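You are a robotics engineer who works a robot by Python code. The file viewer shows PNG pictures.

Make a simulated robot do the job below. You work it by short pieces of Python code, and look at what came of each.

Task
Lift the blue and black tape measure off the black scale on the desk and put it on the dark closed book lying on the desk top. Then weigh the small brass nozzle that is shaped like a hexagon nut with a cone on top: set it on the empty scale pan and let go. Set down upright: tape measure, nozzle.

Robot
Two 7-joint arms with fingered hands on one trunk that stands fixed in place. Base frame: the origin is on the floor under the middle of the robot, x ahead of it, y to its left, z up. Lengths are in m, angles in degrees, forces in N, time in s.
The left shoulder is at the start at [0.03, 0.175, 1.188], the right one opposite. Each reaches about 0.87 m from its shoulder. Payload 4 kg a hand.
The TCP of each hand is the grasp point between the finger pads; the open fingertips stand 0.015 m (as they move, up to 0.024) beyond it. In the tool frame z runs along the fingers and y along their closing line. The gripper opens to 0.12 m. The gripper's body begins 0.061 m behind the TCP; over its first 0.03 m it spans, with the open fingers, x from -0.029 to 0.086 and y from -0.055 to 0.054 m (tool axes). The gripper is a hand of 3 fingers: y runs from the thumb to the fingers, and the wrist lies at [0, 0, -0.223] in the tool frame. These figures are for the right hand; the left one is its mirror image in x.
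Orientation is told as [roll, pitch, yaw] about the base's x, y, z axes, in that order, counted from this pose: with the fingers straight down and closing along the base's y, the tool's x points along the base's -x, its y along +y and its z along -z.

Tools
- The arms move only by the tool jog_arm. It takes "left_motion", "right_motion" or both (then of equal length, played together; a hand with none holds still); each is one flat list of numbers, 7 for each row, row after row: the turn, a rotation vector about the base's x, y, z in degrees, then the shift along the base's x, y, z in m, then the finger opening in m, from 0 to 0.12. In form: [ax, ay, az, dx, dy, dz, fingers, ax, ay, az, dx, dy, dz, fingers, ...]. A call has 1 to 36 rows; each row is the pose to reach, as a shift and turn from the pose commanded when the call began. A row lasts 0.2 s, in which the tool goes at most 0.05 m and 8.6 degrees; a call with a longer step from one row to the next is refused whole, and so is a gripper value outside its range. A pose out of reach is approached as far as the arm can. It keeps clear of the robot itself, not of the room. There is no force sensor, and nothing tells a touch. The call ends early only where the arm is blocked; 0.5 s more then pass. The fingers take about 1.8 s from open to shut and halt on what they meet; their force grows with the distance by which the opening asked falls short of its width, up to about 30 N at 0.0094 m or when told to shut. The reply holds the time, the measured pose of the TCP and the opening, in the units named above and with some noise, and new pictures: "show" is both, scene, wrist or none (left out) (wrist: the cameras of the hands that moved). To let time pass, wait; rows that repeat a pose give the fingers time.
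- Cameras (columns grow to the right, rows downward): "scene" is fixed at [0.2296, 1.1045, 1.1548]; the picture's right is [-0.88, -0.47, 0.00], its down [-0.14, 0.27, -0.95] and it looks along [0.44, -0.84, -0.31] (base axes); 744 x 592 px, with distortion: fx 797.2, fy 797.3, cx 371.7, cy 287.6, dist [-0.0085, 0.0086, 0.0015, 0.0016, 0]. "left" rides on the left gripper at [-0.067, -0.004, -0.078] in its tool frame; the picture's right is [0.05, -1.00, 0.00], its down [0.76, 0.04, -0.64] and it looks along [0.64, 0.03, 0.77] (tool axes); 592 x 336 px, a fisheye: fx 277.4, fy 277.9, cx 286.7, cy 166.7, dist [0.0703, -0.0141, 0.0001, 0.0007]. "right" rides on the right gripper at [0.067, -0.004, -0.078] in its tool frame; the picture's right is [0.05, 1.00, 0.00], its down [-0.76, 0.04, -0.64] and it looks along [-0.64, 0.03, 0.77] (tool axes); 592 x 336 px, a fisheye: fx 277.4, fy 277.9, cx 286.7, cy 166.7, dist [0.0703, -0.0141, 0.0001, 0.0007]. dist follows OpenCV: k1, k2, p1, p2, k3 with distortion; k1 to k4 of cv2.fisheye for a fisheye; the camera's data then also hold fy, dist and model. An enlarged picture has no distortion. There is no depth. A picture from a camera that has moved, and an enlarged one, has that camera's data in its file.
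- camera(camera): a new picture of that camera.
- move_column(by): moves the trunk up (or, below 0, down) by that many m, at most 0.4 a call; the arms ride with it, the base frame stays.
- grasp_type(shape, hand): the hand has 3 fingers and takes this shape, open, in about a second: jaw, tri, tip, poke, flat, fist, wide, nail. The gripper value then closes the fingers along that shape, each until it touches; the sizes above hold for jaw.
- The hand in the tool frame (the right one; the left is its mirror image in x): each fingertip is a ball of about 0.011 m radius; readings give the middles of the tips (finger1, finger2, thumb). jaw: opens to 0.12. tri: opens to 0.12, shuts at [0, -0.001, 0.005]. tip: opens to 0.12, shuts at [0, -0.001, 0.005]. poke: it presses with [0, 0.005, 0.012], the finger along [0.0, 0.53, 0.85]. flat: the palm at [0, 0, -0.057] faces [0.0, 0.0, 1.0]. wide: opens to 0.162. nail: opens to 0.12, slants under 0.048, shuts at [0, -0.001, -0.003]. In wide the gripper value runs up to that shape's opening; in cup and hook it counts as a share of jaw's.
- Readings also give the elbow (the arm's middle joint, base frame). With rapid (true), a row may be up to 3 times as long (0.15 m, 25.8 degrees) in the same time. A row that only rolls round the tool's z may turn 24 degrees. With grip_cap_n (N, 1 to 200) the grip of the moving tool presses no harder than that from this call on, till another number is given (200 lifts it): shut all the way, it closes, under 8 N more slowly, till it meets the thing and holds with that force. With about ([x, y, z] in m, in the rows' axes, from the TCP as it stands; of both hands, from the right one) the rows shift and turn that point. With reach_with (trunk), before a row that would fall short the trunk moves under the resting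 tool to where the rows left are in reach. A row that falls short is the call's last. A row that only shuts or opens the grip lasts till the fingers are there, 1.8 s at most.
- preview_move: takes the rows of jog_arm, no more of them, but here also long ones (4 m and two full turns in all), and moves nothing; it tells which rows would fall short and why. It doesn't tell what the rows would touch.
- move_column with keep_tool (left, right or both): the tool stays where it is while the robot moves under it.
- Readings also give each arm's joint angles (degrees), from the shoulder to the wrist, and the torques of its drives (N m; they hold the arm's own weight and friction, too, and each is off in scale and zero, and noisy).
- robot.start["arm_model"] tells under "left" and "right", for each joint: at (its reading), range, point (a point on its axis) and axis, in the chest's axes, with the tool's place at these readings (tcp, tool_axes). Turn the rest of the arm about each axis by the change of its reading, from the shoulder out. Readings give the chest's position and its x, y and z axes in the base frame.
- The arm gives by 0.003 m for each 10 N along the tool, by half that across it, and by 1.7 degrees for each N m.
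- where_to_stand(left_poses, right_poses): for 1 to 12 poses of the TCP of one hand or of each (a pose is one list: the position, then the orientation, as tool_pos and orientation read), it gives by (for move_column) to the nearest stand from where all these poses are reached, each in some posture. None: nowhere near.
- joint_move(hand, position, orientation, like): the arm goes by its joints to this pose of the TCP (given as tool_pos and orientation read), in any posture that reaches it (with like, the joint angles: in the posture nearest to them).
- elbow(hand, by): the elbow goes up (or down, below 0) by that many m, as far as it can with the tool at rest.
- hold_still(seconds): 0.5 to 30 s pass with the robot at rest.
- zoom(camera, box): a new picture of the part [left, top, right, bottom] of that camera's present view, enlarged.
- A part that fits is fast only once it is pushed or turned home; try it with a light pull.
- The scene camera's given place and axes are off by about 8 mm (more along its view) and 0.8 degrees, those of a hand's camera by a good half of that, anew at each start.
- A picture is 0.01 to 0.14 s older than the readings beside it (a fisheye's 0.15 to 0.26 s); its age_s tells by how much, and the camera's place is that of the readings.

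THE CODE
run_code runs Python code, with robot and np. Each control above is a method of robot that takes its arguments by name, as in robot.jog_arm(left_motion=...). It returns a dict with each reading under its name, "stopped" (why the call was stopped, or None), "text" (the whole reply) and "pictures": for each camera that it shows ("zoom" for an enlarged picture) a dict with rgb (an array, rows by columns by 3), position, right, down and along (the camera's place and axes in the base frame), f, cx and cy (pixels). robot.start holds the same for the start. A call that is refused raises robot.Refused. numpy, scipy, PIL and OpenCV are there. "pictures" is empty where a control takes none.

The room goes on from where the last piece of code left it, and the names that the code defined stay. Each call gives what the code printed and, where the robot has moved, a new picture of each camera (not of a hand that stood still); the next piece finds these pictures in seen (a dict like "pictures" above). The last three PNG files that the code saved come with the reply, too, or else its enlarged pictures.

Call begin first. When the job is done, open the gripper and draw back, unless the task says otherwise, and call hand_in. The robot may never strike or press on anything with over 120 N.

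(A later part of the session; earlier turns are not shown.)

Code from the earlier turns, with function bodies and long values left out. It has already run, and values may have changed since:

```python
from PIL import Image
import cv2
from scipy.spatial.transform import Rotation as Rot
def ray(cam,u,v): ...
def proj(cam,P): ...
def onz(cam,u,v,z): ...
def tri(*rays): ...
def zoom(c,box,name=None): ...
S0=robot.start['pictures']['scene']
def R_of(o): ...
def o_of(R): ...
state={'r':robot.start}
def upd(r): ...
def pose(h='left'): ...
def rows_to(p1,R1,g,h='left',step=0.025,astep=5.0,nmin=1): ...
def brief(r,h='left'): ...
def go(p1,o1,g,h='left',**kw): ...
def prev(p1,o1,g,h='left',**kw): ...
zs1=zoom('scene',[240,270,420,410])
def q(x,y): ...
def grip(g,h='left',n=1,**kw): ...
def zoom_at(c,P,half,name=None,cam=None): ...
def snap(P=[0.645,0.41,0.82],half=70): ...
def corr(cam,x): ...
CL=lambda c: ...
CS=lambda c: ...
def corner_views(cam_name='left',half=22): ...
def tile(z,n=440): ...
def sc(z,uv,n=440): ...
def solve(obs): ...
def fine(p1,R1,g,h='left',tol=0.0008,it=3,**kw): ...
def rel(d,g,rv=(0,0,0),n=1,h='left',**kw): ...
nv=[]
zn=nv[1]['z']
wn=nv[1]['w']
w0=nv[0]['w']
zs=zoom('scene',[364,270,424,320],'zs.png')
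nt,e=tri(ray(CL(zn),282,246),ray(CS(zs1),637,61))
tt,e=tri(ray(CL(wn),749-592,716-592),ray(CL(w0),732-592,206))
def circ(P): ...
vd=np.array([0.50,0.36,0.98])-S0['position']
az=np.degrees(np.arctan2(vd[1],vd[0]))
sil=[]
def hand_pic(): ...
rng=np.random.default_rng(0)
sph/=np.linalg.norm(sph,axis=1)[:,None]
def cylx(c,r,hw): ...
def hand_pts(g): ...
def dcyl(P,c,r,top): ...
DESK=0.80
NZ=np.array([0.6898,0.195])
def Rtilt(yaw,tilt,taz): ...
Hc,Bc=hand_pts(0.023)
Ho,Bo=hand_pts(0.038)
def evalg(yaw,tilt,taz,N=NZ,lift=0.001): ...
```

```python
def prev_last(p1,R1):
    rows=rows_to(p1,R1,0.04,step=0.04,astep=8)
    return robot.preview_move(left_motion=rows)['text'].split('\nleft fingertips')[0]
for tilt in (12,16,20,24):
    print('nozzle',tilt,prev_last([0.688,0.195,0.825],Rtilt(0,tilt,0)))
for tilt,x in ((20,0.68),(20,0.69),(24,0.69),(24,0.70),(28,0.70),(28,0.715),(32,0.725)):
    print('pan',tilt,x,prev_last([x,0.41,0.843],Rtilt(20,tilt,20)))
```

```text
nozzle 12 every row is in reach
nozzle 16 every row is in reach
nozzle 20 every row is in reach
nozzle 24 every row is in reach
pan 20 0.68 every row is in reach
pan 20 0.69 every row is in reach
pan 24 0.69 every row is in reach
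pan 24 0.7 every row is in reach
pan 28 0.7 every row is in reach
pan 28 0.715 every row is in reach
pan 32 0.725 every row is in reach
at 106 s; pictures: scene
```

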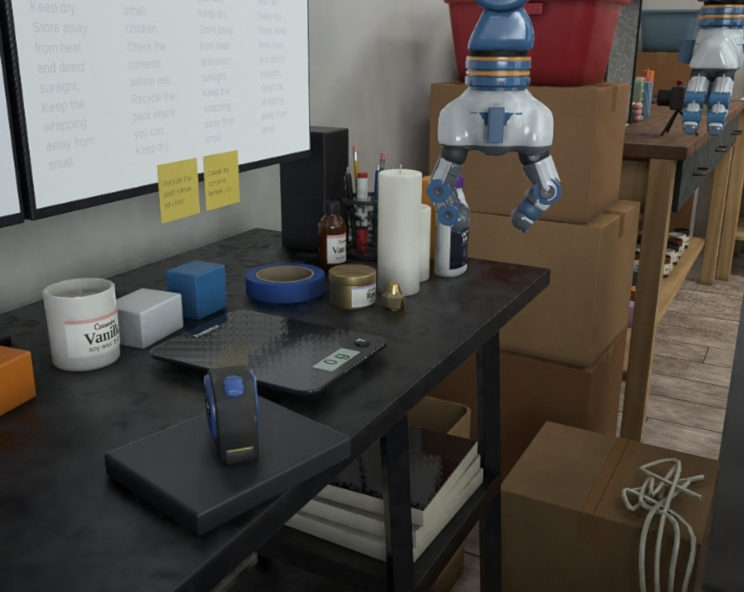

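```python
Pn,Rn,h,d1,d2,wr=evalg(-5,27,-2); print(Pn,o_of(Rn),h,d1,d2)
go([0.58,0.25,0.97],Rn,0.038)
go(Pn-0.11*Rn[:,2]+[0,0.01,0],Rn,0.038,step=0.015)
go(Pn-0.07*Rn[:,2],Rn,0.038,step=0.008)
upd(robot.hold_still(seconds=0.6)); brief(state['r'])
def look(tag='a',half=75):
    r=state['r']; p,R=pose(); tips=np.array(r['left_fingertips'])@R.T+p
    full=robot.camera(camera='left')['pictures']['left']
    z=zoom_at('left',[NZ[0],NZ[1],0.82],half,cam=full); im=z['rgb'].copy()
    for a in proj(CL(z),[[NZ[0],NZ[1],0.834]]): cv2.circle(im,(int(a[0]),int(a[1])),3,(255,0,0),-1)
    s=zoom('scene',[330,215,470,326])
    Image.fromarray(np.hstack([im[:590],s['rgb']])).save('look_%s.png'%tag)
    print('tips rel',(tips-[NZ[0],NZ[1],DESK])*1000)
    return z,s
zl,zsn=look()
```

```text
[0.6872 0.1933 0.8265] [  1.5275 -26.96    -5.3662] [0.0284 0.0148 0.0215] 0.00363777335835163 0.003315307011758497
stopped: None | t 109.3 pos [0.5803, 0.2492, 0.9699] ori [1.5, -26.7, -5.3] gap 0.0389
  q [-30.1, 29.0, -44.4, 95.6, 9.8, 33.3, 68.2] tq [-4.55, -10.73, 0.28, -6.19, 0.02, -0.48, -0.11] elbow [0.2022, 0.2035, 1.294] chest [0.0002, 0.0009, 1.0081]
stopped: None | t 111.0 pos [0.6383, 0.2047, 0.9242] ori [1.4, -27.3, -5.4] gap 0.0389
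  q [-25.8, 41.8, -39.0, 85.4, 14.8, 31.4, 70.4] tq [-5.32, -14.03, -0.39, -5.62, 0.04, -0.68, -0.09] elbow [0.2582, 0.1713, 1.2532] chest [0.0002, 0.0009, 1.0081]
stopped: None | t 112.7 pos [0.6538, 0.1952, 0.8893] ori [1.8, -26.9, -5.6] gap 0.0389
  q [-23.3, 47.1, -37.1, 82.5, 16.3, 29.2, 70.4] tq [-5.43, -14.53, -0.44, -6.02, 0.06, -0.54, -0.07] elbow [0.2803, 0.1676, 1.2298] chest [0.0002, 0.0009, 1.0081]
stopped: None | t 113.3 pos [0.6539, 0.1951, 0.8893] ori [1.8, -26.9, -5.6] gap 0.0389
  q [-23.3, 47.1, -37.0, 82.5, 16.3, 29.2, 70.4] tq [-5.62, -14.99, -0.75, -5.72, 0.02, -0.57, -0.04] elbow [0.2803, 0.1676, 1.2298] chest [0.0003, 0.0009, 1.0081]
tips rel [[-17.8641  27.5231  92.1266]
 [-44.7113  30.1586  78.3287]
 [-37.6686 -31.3836  86.0507]]
at 113 s; pictures: scene, left, look_a.png
```

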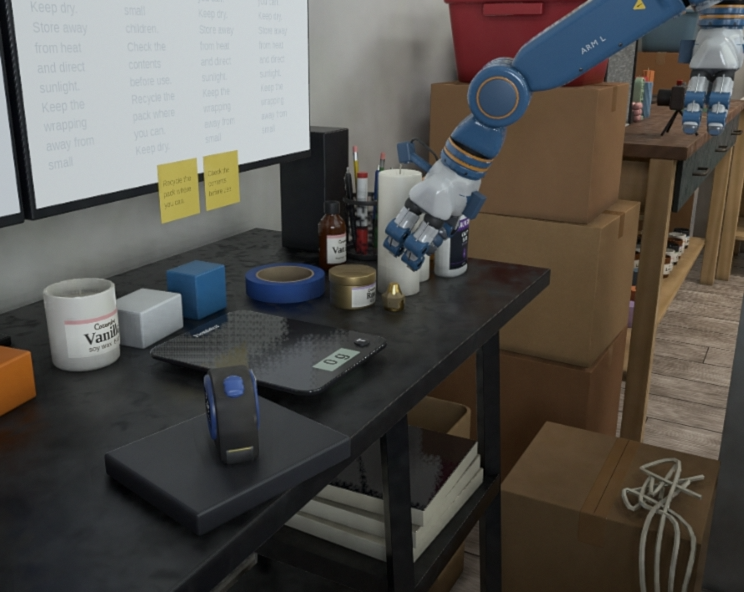

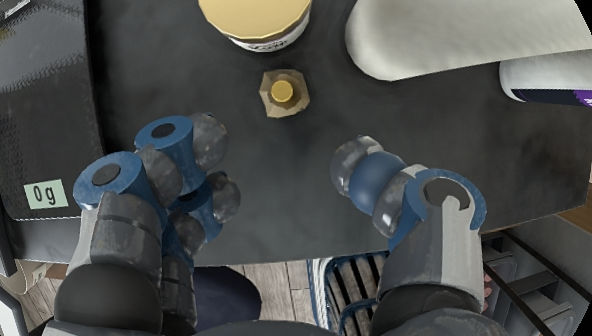

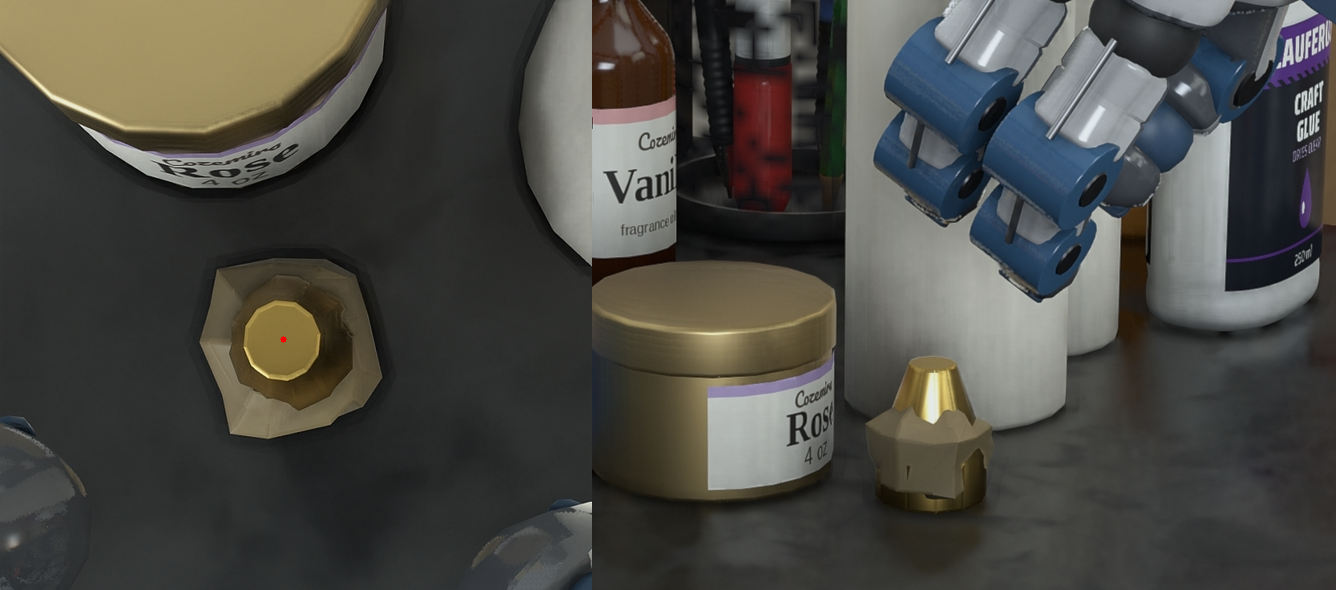

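```python
Pn2=Pn+[0,0.001,0]
go(Pn2-0.04*Rn[:,2],Rn,0.038,step=0.006)
go(Pn2-0.022*Rn[:,2],Rn,0.038,step=0.004)
go(Pn2-0.012*Rn[:,2],Rn,0.038,step=0.003)
upd(robot.hold_still(seconds=0.6)); brief(state['r'])
zl,zsn=look(half=130)
```

```text
stopped: None | t 114.9 pos [0.6697, 0.1936, 0.8596] ori [1.3, -27.3, -5.4] gap 0.0389
  q [-19.9, 51.3, -34.6, 78.6, 17.7, 28.1, 69.6] tq [-5.77, -15.99, -0.45, -5.4, 0.07, -0.65, -0.1] elbow [0.3029, 0.1686, 1.2058] chest [0.0004, 0.0008, 1.0081]
stopped: None | t 116.0 pos [0.6774, 0.1969, 0.8476] ori [1.9, -26.9, -5.0] gap 0.0389
  q [-19.0, 53.9, -34.7, 76.1, 18.0, 28.3, 70.3] tq [-5.97, -16.58, -0.66, -5.59, 0.05, -0.56, -0.06] elbow [0.3058, 0.1652, 1.1959] chest [0.0005, 0.001, 1.0081]
stopped: None | t 117.4 pos [0.6826, 0.1938, 0.8374] ori [1.0, -26.7, -5.3] gap 0.0389
  q [-17.3, 55.2, -33.3, 74.6, 18.5, 28.4, 69.4] tq [-5.98, -16.32, -0.58, -5.75, 0.01, -0.57, -0.05] elbow [0.3118, 0.1647, 1.1859] chest [0.0003, 0.0008, 1.0081]
stopped: None | t 118.0 pos [0.6826, 0.1938, 0.8373] ori [1.0, -26.7, -5.3] gap 0.0389
  q [-17.3, 55.2, -33.3, 74.6, 18.5, 28.4, 69.4] tq [-6.06, -16.59, -0.76, -5.64, 0.02, -0.54, -0.04] elbow [0.3118, 0.1647, 1.1859] chest [0.0003, 0.0009, 1.0081]
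tips rel [[ 10.8772  26.2356  39.7113]
 [-16.0314  28.7336  26.0076]
 [ -9.0162 -32.7185  34.4394]]
at 118 s; pictures: scene, left, look_a.png
```

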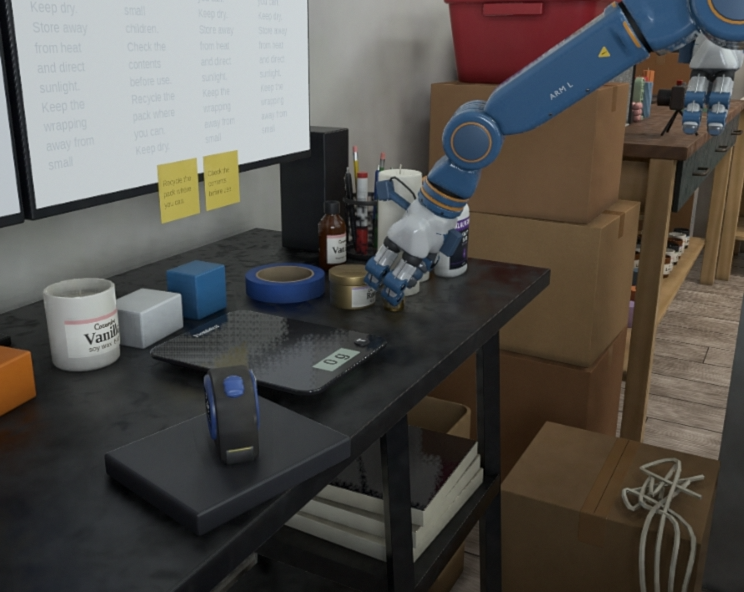

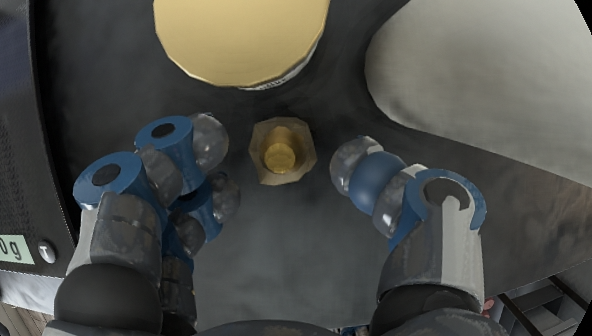

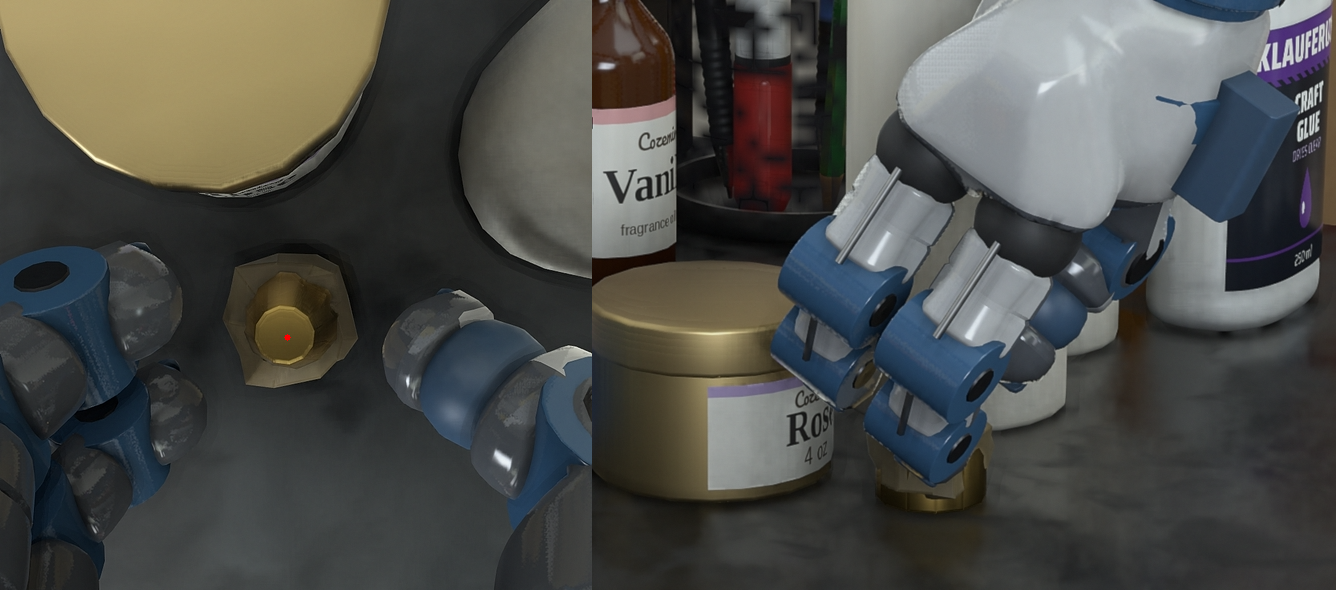

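```python
p,R=pose(); d=(Pn2-p)
for i in range(6):
    r=rel(d/6,0.038,n=2); print(r['left_tool_pos'],r['left_orientation'],r['left_joint torques'],r['stopped'])
    if r['left_joint torques'][1]>-14.5: break
upd(robot.hold_still(seconds=0.5)); brief(state['r'])
zl,zsn=look(half=130)
```

```text
[0.6831, 0.1948, 0.8353] [1.0, -26.7, -5.4] [-5.95, -16.75, -0.65, -5.78, 0.06, -0.62, -0.04] None
[0.6834, 0.1918, 0.8347] [1.0, -26.7, -5.3] [-6.08, -16.63, -0.61, -5.63, 0.06, -0.64, -0.06] None
[0.6833, 0.1926, 0.8324] [1.0, -26.7, -5.3] [-6.08, -16.64, -0.91, -5.61, 0.02, -0.56, -0.06] None
[0.6835, 0.1938, 0.8298] [1.0, -26.7, -5.3] [-5.99, -16.77, -0.6, -5.62, 0.08, -0.64, -0.08] None
[0.6851, 0.1926, 0.8277] [1.0, -26.7, -5.3] [-5.88, -16.64, -0.55, -5.81, 0.06, -0.62, -0.07] None
[0.6846, 0.1942, 0.8266] [1.0, -26.7, -5.3] [-6.42, -16.58, -1.06, -5.94, 0.01, -0.44, -0.01] None
stopped: None | t 122.8 pos [0.6846, 0.1941, 0.8266] ori [1.0, -26.7, -5.3] gap 0.0389
  q [-16.5, 56.7, -32.7, 73.5, 18.8, 27.8, 69.2] tq [-6.16, -16.9, -0.86, -5.45, 0.02, -0.54, -0.04] elbow [0.3171, 0.1695, 1.179] chest [0.0003, 0.0009, 1.0081]
tips rel [[ 12.8772  26.5356  29.0113]
 [-14.0314  29.0336  15.3076]
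 [ -7.0162 -32.4185  23.7394]]
at 123 s; pictures: scene, left, look_a.png
```

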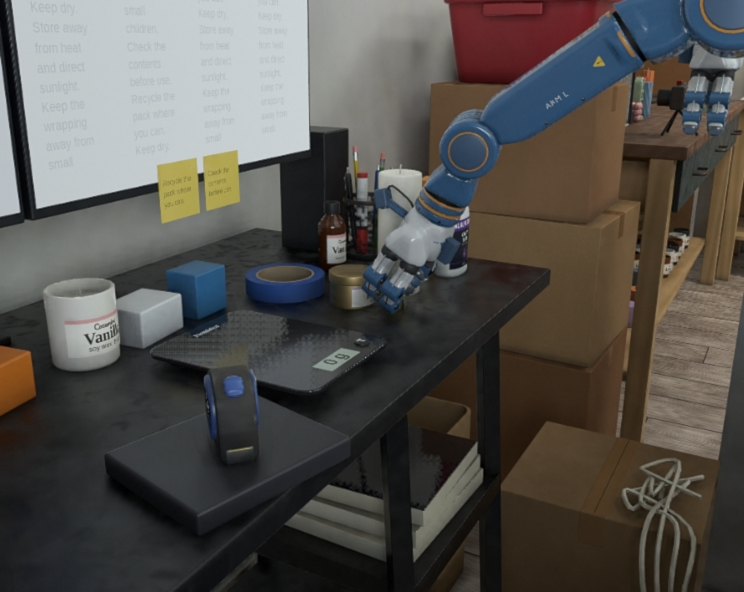

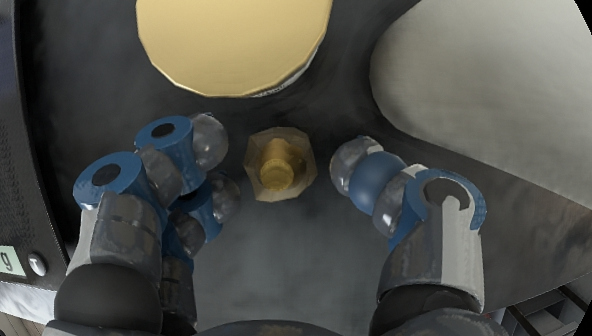

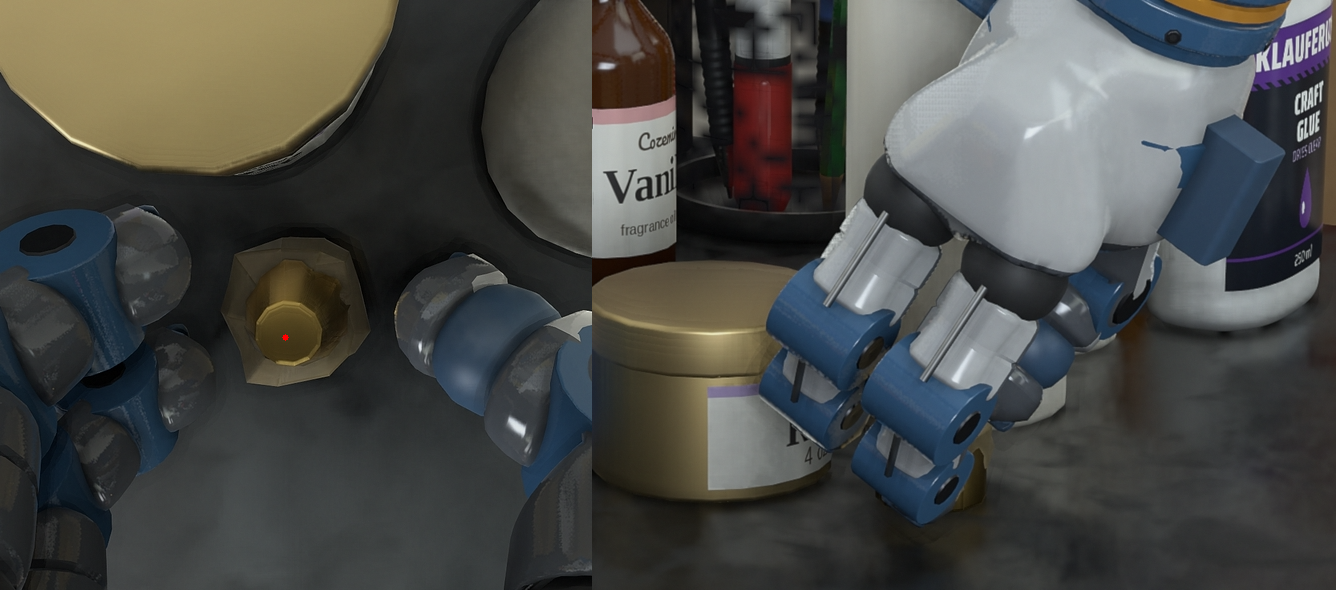

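```python
for i in range(2):
    r=rel([0.0011,0.0,-0.0005],0.038,n=2); print(r['left_tool_pos'],r['left_orientation'],r['left_joint torques'],r['stopped'])
r=grip(0.0,grip_cap_n=6)
upd(robot.hold_still(seconds=0.8)); brief(state['r']); print(state['r']['left_fingertips'])
zl,zsn=look(half=130)
```

```text
[0.6861, 0.1937, 0.8275] [1.0, -26.7, -5.3] [-6.08, -16.83, -0.64, -5.85, 0.06, -0.48, -0.07] None
[0.6894, 0.1938, 0.8261] [1.0, -26.7, -5.3] [-6.02, -16.94, -0.56, -5.84, 0.08, -0.53, -0.07] None
gap 0.0151 tips [[-0.0153, 0.0102, 0.0067], [0.0149, 0.0183, 0.0057], [0.0001, -0.0232, 0.0034]] stopped None
stopped: None | t 126.3 pos [0.6892, 0.1937, 0.8266] ori [1.0, -26.7, -5.3] gap 0.0127
  q [-16.2, 57.2, -32.7, 72.4, 18.8, 28.3, 69.4] tq [-6.26, -16.93, -0.76, -5.4, 0.03, -0.43, -0.03] elbow [0.3206, 0.1696, 1.1771] chest [0.0002, 0.0009, 1.0081]
[[-0.0158, 0.006, 0.0056], [0.0157, 0.0169, 0.0046], [-0.0001, -0.0221, 0.003]]
tips rel [[ 16.4763   3.2389  28.7907]
 [-11.072   16.7221  15.7003]
 [ -1.0327 -23.3988  23.6207]]
at 126 s; pictures: scene, left, look_a.png
```

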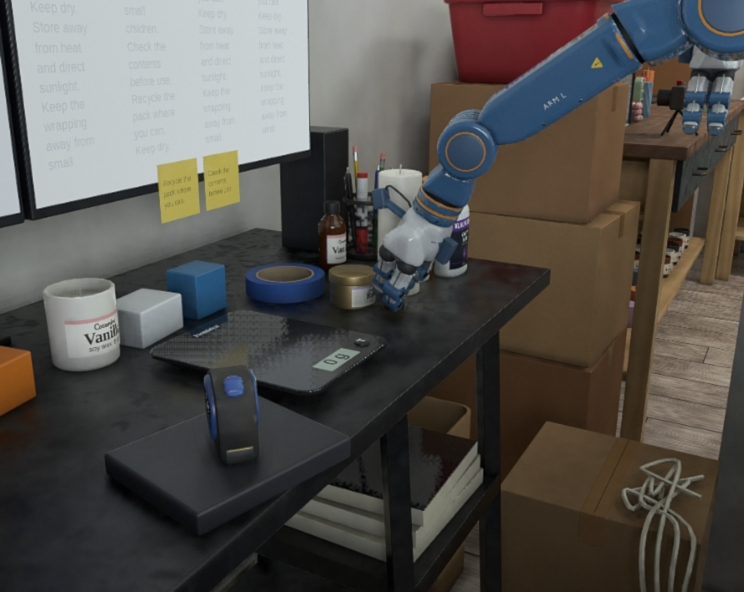

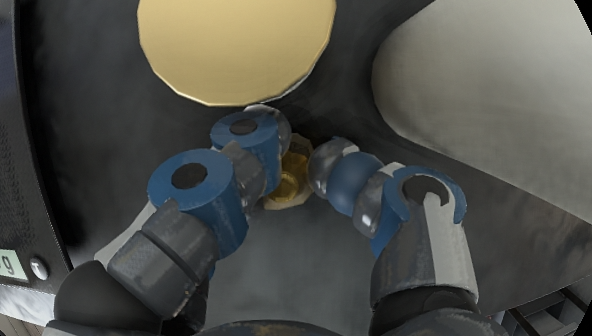

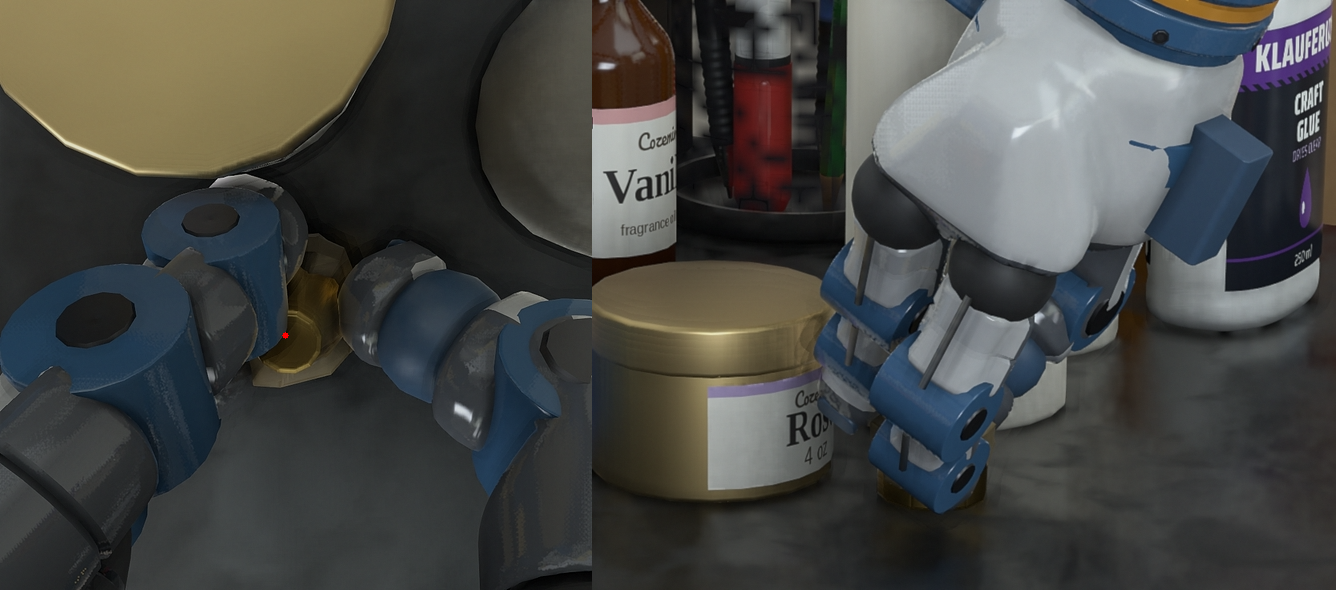

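```python
r=upd(robot.hold_still(seconds=1.0)); print(r['left_finger_gap'],r['left_fingertips'],r['left_joint torques'])
Pg2,Rg2=pose()
zA=zoom('left',[220,110,350,240]); sA=zoom('scene',[355,255,435,325])
r=rel([-0.004,0,0.012],0.0,n=6); brief(r); print(r['left_fingertips'])
r=upd(robot.hold_still(seconds=0.8)); brief(r); print(r['left_fingertips'])
zB=zoom('left',[220,110,350,240]); sB=zoom('scene',[355,255,435,325])
Image.fromarray(np.vstack([np.hstack([zA['rgb'][:590],sA['rgb']]),np.hstack([zB['rgb'][:590],sB['rgb']])])).save('lift.png')
```

```text
0.0117 [[-0.0158, 0.006, 0.0056], [0.0157, 0.0169, 0.0046], [-0.0001, -0.0203, 0.0032]] [-5.72, -15.92, -0.72, -5.02, 0.02, -0.32, -0.06]
stopped: None | t 128.9 pos [0.684, 0.1922, 0.8389] ori [1.1, -26.7, -5.2] gap 0.0035
  q [-17.4, 55.5, -33.4, 73.8, 18.5, 28.8, 69.7] tq [-6.68, -16.13, -0.65, -5.1, 0.02, -0.31, -0.01] elbow [0.3144, 0.1692, 1.1866] chest [0.0001, 0.0009, 1.0081]
[[-0.0155, 0.0013, 0.0026], [0.0149, 0.0121, 0.0049], [0.0003, -0.0166, 0.0024]]
stopped: None | t 129.7 pos [0.684, 0.1926, 0.8394] ori [1.1, -26.7, -5.3] gap 0.0035
  q [-17.4, 55.5, -33.5, 73.8, 18.4, 28.9, 69.7] tq [-5.75, -15.3, -0.5, -5.12, 0.08, -0.29, -0.02] elbow [0.3144, 0.1692, 1.1866] chest [-0.0, 0.0008, 1.0081]
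[[-0.0166, 0.0024, 0.0045], [0.0167, 0.01, 0.0059], [-0.0003, -0.0149, 0.0018]]
at 130 s; pictures: scene, left, lift.png
```

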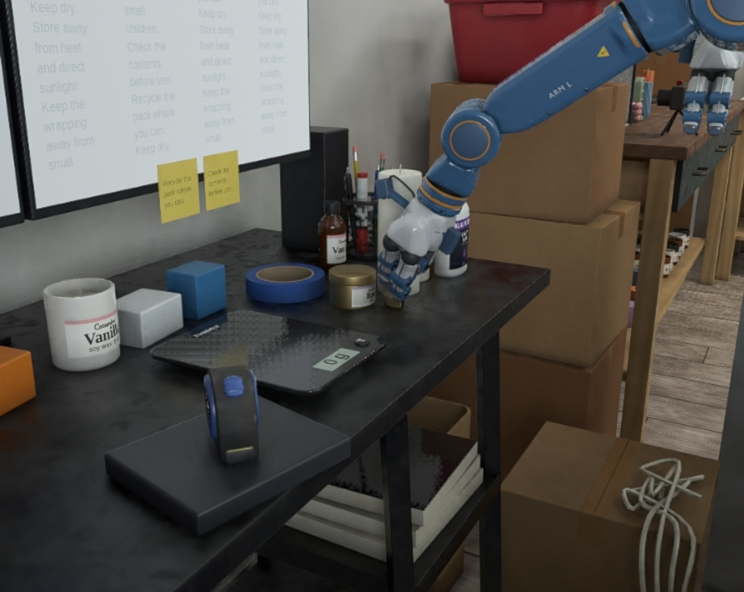

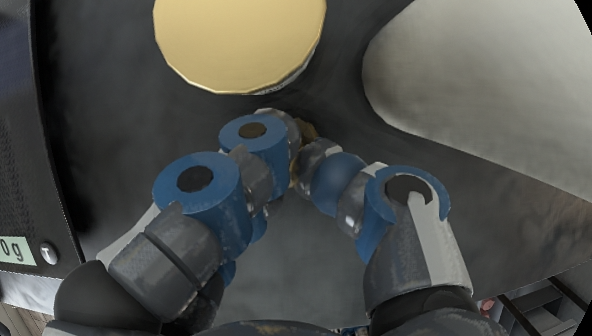

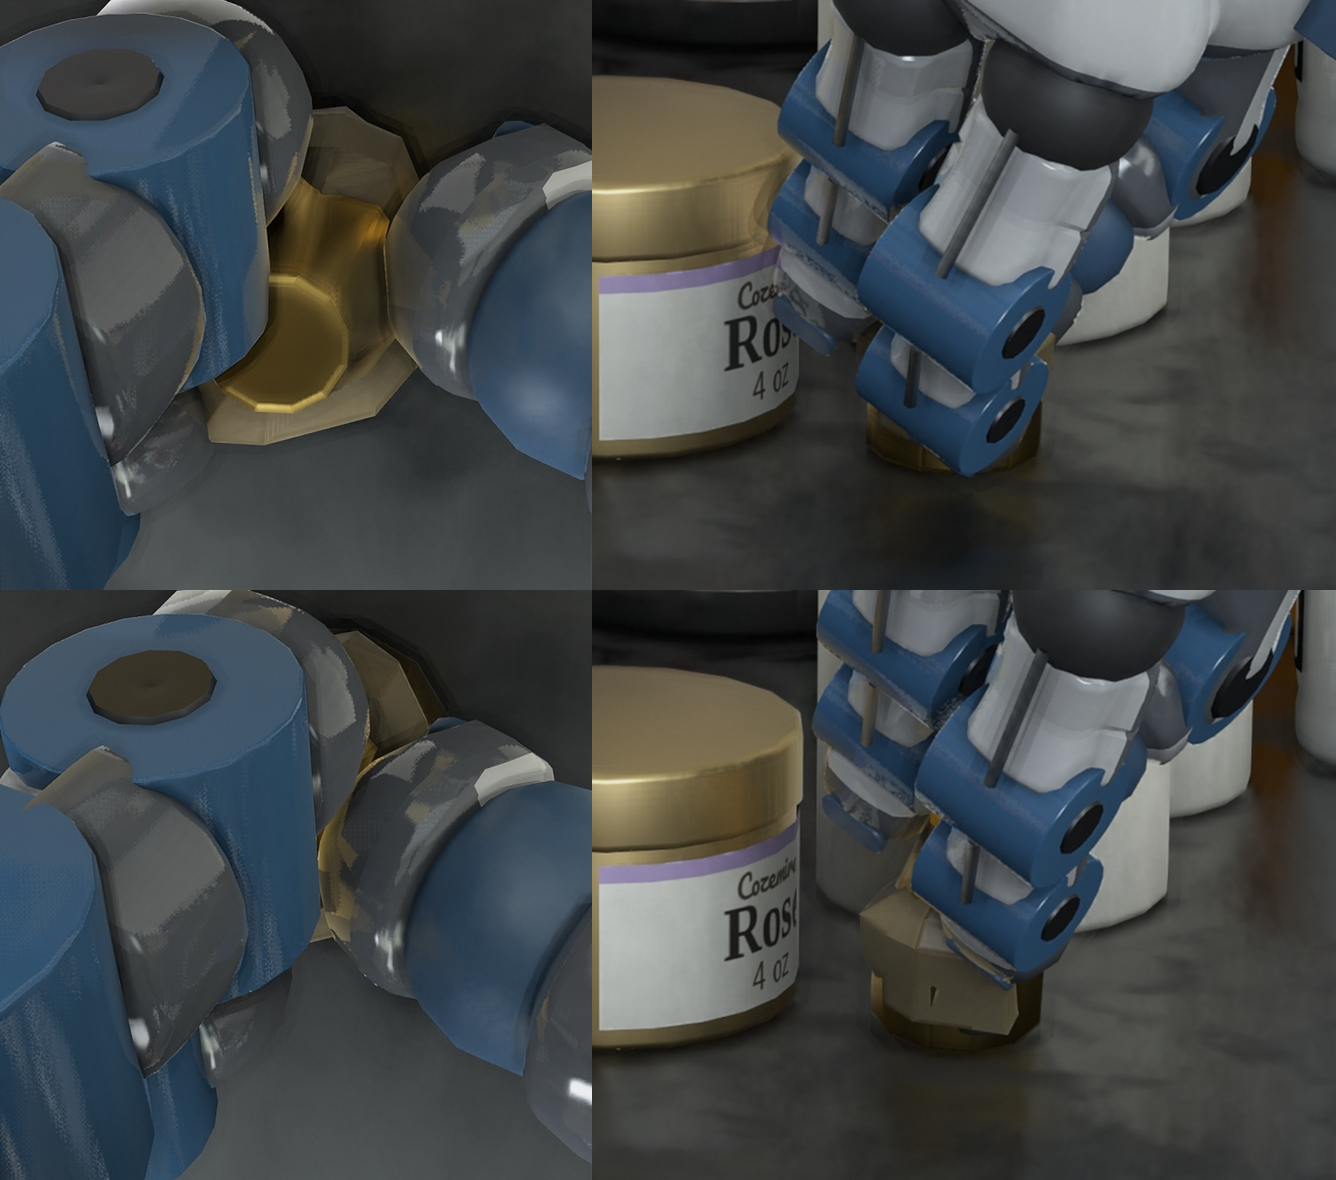

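```python
rows=[]
for g in (0.008,0.016,0.026,0.038,0.038): rows+=[0,0,0,0,0,0,g]
r=upd(robot.jog_arm(left_motion=rows)); brief(r)
go(Pn2-0.035*Rn[:,2],Rn,0.038,step=0.006)
upd(robot.hold_still(seconds=0.6))
zl,zsn=look(half=75)
for x,y in ((0.68,0.39),(0.69,0.40),(0.70,0.41)):
    az=np.degrees(np.arctan2(y-0.175,x-0.03))
    for tilt in (10,13,16,19,22):
        R=Rtilt(az-18,tilt,az); P=np.array([x,y,0.84]); w=P-0.223*R[:,2]
        t=prev_last(P,R); print(x,y,tilt,'reach %.3f'%np.linalg.norm(w-[0.03,0.175,1.008]),t[:160].replace('\n',' | '))
        if t.startswith('every'): break
```

```text
stopped: None | t 132.2 pos [0.6843, 0.1928, 0.8389] ori [1.1, -26.7, -5.2] gap 0.0366
  q [-17.3, 55.6, -33.4, 73.7, 18.5, 28.8, 69.7] tq [-6.22, -16.65, -0.58, -5.69, 0.0, -0.56, -0.07] elbow [0.315, 0.1663, 1.1841] chest [0.0003, 0.0009, 1.0081]
stopped: None | t 133.7 pos [0.6717, 0.1951, 0.8562] ori [1.3, -27.0, -5.4] gap 0.0364
  q [-19.2, 52.0, -34.3, 78.1, 17.9, 27.9, 69.4] tq [-5.95, -15.54, -0.72, -5.83, 0.03, -0.54, -0.05] elbow [0.2986, 0.1712, 1.2025] chest [0.0003, 0.0009, 1.0081]
tips rel [[  0.1813  27.708   59.1804]
 [-27.5953  30.7331  45.0677]
 [-18.6969 -30.6178  53.7955]]
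0.68 0.39 10 reach 0.648 left hand would fall short: row 5 (row 5: the arm is stretched; short by 0.006 m and 1.0 degrees; no clear posture reaches the last pose from here; it does with
0.68 0.39 13 reach 0.636 every row is in reach
0.69 0.4 10 reach 0.661 left hand would fall short: row 6 (row 6: the arm is stretched; short by 0.023 m and 2.0 degrees; no clear posture reaches the last pose from here; it does with
0.69 0.4 13 reach 0.649 left hand would fall short: row 6 (row 6: the arm is stretched; short by 0.007 m and 1.0 degrees; no clear posture reaches the last pose from here; it does with
0.69 0.4 16 reach 0.638 every row is in reach
0.7 0.41 10 reach 0.673 left hand would fall short: row 5, 6 (row 5: the arm is stretched; short by 0.006 m and 1.0 degrees; no clear posture reaches the last pose from here; it does w
0.7 0.41 13 reach 0.662 left hand would fall short: row 6 (row 6: the arm is stretched; short by 0.026 m and 2.0 degrees; no clear posture reaches the last pose from here; it does with
0.7 0.41 16 reach 0.650 left hand would fall short: row 6 (row 6: the arm is stretched; short by 0.01 m and 1.0 degrees; no clear posture reaches the last pose from here; it does with 
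0.7 0.41 19 reach 0.639 every row is in reach
at 134 s; pictures: scene, left, look_a.png
```

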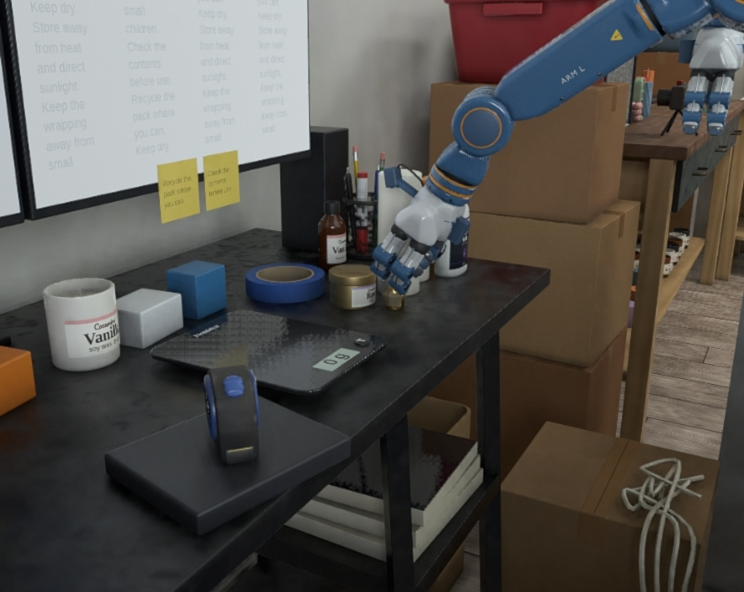

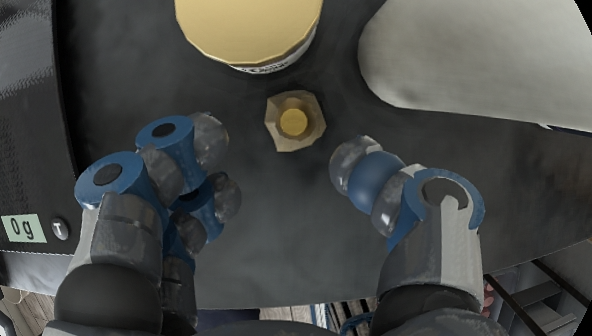

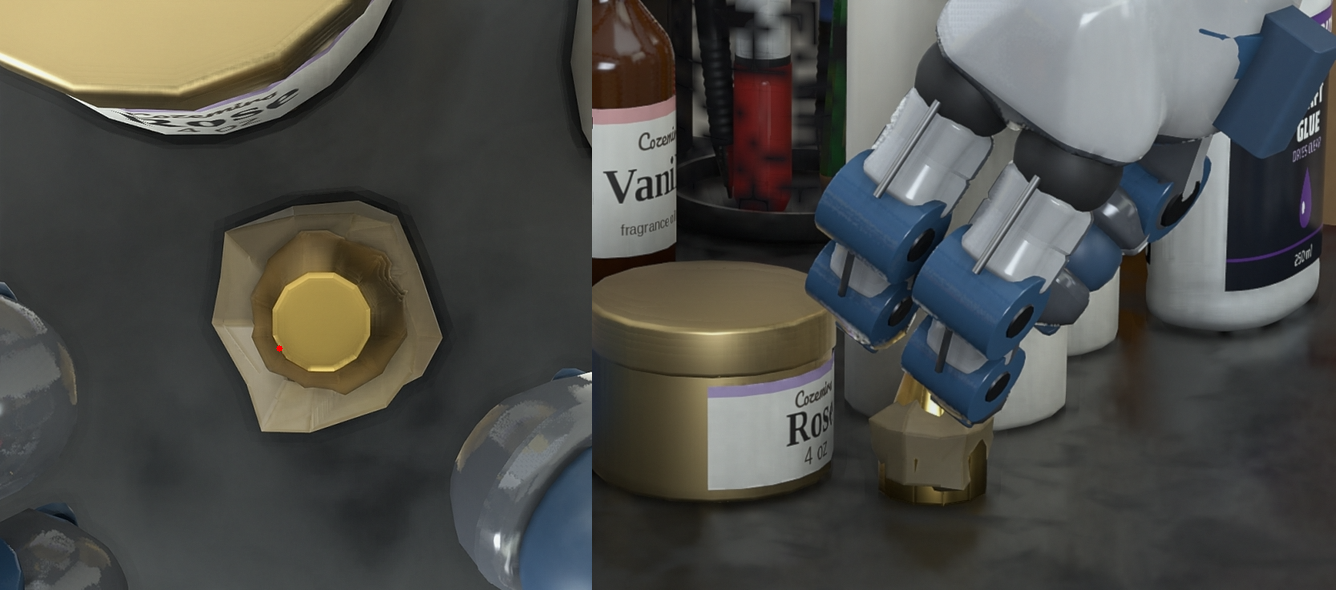

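```python
NZ=onz(CL(zl),321,321,0.834)[:2]; print(NZ)
Pd=np.array([0.6878,0.1925,0.8275])
go(Pd-0.012*Rn[:,2],Rn,0.038,step=0.004)
go(Pd,Rn,0.038,step=0.003)
for i in range(7):
    r=rel([0,0,-0.0008],0.038,n=2); tq=r['left_joint torques']; print(r['left_tool_pos'],r['left_orientation'],tq,r['stopped'])
    if tq[1]>-15.3 and tq[5]>-0.42: break
upd(robot.hold_still(seconds=0.5)); brief(state['r'])
zl,zsn=look(half=130)
```

```text
[0.6924 0.1896]
stopped: None | t 135.9 pos [0.6831, 0.1943, 0.8389] ori [1.8, -26.8, -5.6] gap 0.0364
  q [-17.9, 55.4, -33.9, 74.7, 18.2, 28.1, 69.8] tq [-5.63, -16.37, -0.45, -5.62, 0.07, -0.66, -0.1] elbow [0.3133, 0.1646, 1.1861] chest [0.0003, 0.0009, 1.0081]
stopped: None | t 137.2 pos [0.6871, 0.1916, 0.8266] ori [1.8, -26.8, -5.6] gap 0.0364
  q [-17.1, 57.2, -33.4, 73.3, 18.5, 27.6, 69.9] tq [-6.3, -17.0, -0.88, -5.5, 0.05, -0.63, -0.02] elbow [0.3223, 0.1634, 1.1782] chest [0.0004, 0.0009, 1.0081]
[0.6873, 0.1915, 0.8263] [1.8, -26.9, -5.6] [-6.02, -16.64, -0.67, -5.91, 0.04, -0.54, -0.04] None
[0.688, 0.1916, 0.8252] [1.8, -26.9, -5.6] [-5.71, -16.74, -0.61, -5.77, 0.05, -0.66, -0.09] None
[0.6883, 0.1927, 0.8245] [1.8, -26.9, -5.6] [-6.3, -16.84, -0.84, -5.67, 0.03, -0.42, -0.01] None
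[0.6876, 0.1924, 0.8249] [1.5, -27.1, -5.5] [-6.02, -16.47, -0.55, -5.45, 0.06, -0.47, -0.07] None
[0.6864, 0.1927, 0.824] [1.5, -27.2, -5.4] [-6.23, -15.64, -0.5, -4.8, 0.01, -0.3, 0.02] None
[0.6867, 0.1924, 0.8241] [1.7, -27.0, -5.4] [-6.36, -15.01, -0.51, -5.07, 0.07, -0.33, 0.03] None
stopped: None | t 141.3 pos [0.6867, 0.1922, 0.8243] ori [1.8, -27.2, -5.6] gap 0.0367
  q [-16.9, 57.3, -33.1, 73.6, 18.7, 26.9, 69.7] tq [-5.47, -15.05, -0.48, -4.96, 0.12, -0.43, -0.04] elbow [0.3175, 0.1656, 1.1757] chest [-0.0, 0.0008, 1.0081]
tips rel [[ 12.5703  30.1568  27.6617]
 [-13.9607  32.0426  14.4219]
 [ -6.2559 -28.1364  21.7659]]
at 141 s; pictures: scene, left, look_a.png
```

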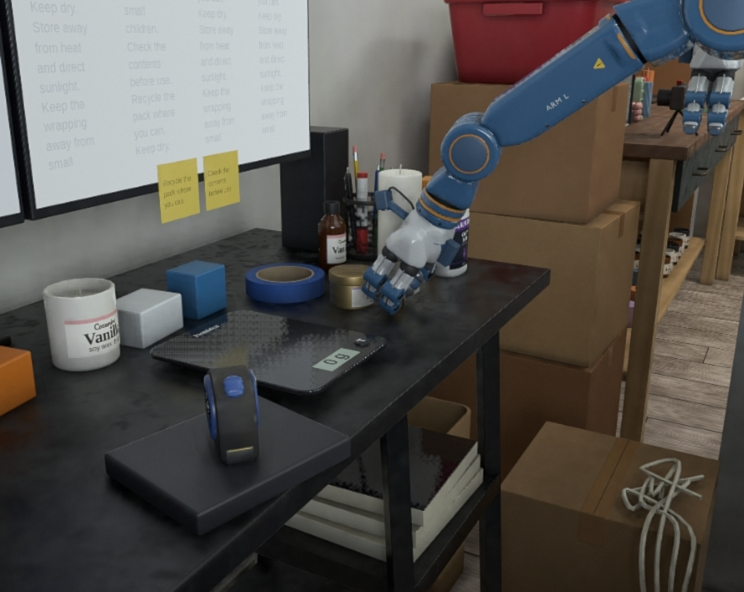

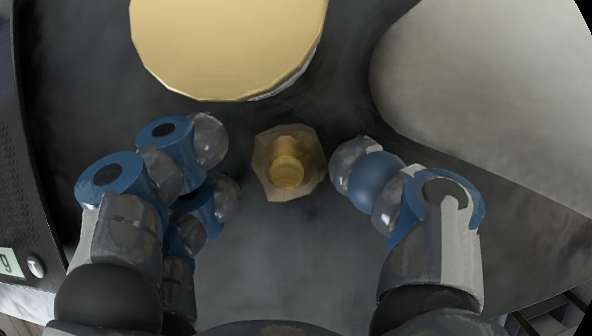

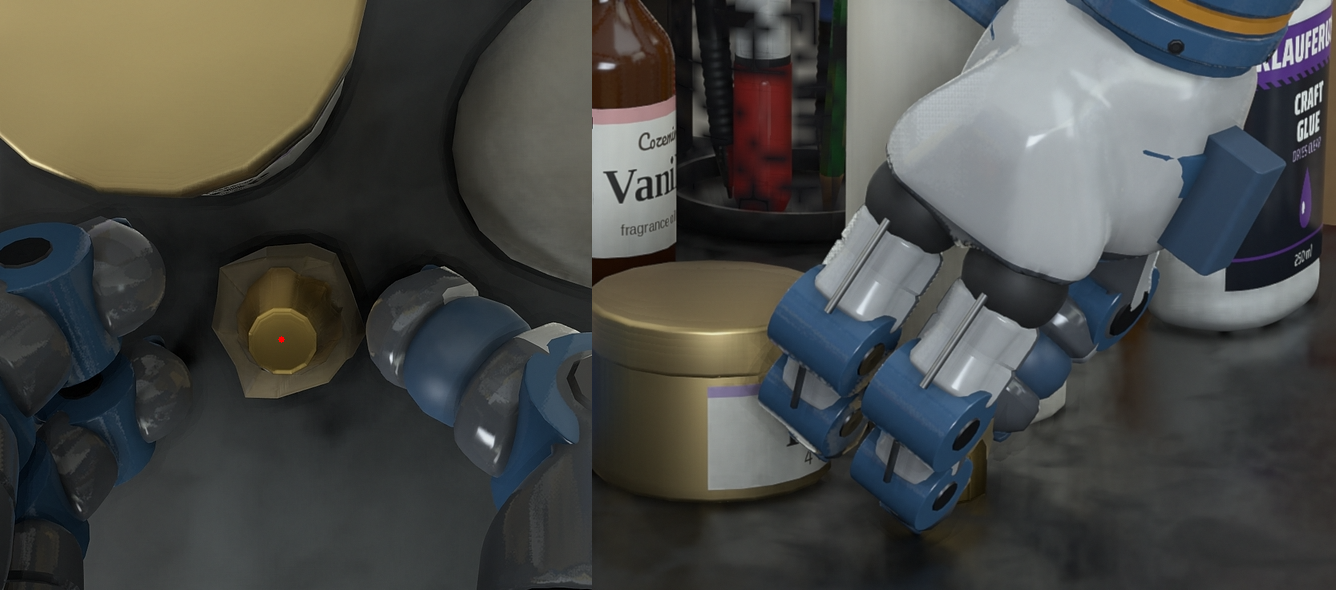

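```python
r=rel([0.001,0,0.0025],0.038,n=2); brief(r)
r=grip(0.0,grip_cap_n=5)
r=upd(robot.hold_still(seconds=0.5)); brief(r); print(r['left_fingertips'])
zA=zoom('left',[220,110,350,240]); sA=zoom('scene',[355,255,435,325])
r=rel([-0.011,0.011,0],0.0,n=8); brief(r); print(r['left_fingertips'])
r=upd(robot.hold_still(seconds=0.5)); brief(r); print(r['left_fingertips'])
zB=zoom('left',[220,110,350,240]); sB=zoom('scene',[355,255,435,325])
Image.fromarray(np.vstack([np.hstack([zA['rgb'][:590],sA['rgb']]),np.hstack([zB['rgb'][:590],sB['rgb']])])).save('lift.png')
```

```text
stopped: None | t 142.2 pos [0.6881, 0.1928, 0.8251] ori [1.4, -27.0, -5.6] gap 0.0376
  q [-16.6, 57.3, -32.9, 73.2, 18.7, 27.2, 69.5] tq [-6.36, -17.12, -0.83, -5.65, 0.08, -0.59, -0.05] elbow [0.3186, 0.1653, 1.1788] chest [0.0003, 0.0009, 1.0081]
gap 0.0127 tips [[-0.0154, 0.0147, 0.0042], [0.0154, 0.018, 0.0051], [0.0002, -0.0189, 0.0028]] stopped None
stopped: None | t 144.2 pos [0.687, 0.1924, 0.8256] ori [1.4, -27.1, -5.6] gap 0.0132
  q [-16.7, 57.3, -33.0, 73.2, 18.7, 27.3, 69.5] tq [-5.91, -16.32, -0.82, -5.09, 0.01, -0.4, -0.04] elbow [0.3176, 0.1659, 1.176] chest [0.0002, 0.0008, 1.0081]
[[-0.0153, 0.0157, 0.0048], [0.0159, 0.0192, 0.0047], [0.0002, -0.0189, 0.0028]]
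stopped: None | t 146.1 pos [0.6779, 0.2027, 0.8256] ori [1.6, -27.2, -5.5] gap 0.0132
  q [-16.1, 55.1, -32.3, 76.7, 18.6, 25.3, 67.8] tq [-5.27, -15.21, -0.78, -4.44, -0.05, -0.17, 0.0] elbow [0.3149, 0.1732, 1.1859] chest [0.0001, 0.0008, 1.0081]
[[-0.0155, 0.0157, 0.0049], [0.0151, 0.0176, 0.005], [0.0002, -0.0189, 0.0028]]
stopped: None | t 146.6 pos [0.6779, 0.2027, 0.8255] ori [1.6, -27.2, -5.5] gap 0.0133
  q [-16.1, 55.1, -32.3, 76.7, 18.6, 25.3, 67.8] tq [-5.29, -15.06, -0.78, -4.49, -0.03, -0.23, -0.03] elbow [0.3149, 0.1732, 1.1859] chest [0.0001, 0.0008, 1.0081]
[[-0.0155, 0.0157, 0.0049], [0.0151, 0.0176, 0.005], [0.0002, -0.0189, 0.0028]]
at 147 s; pictures: scene, left, lift.png
```

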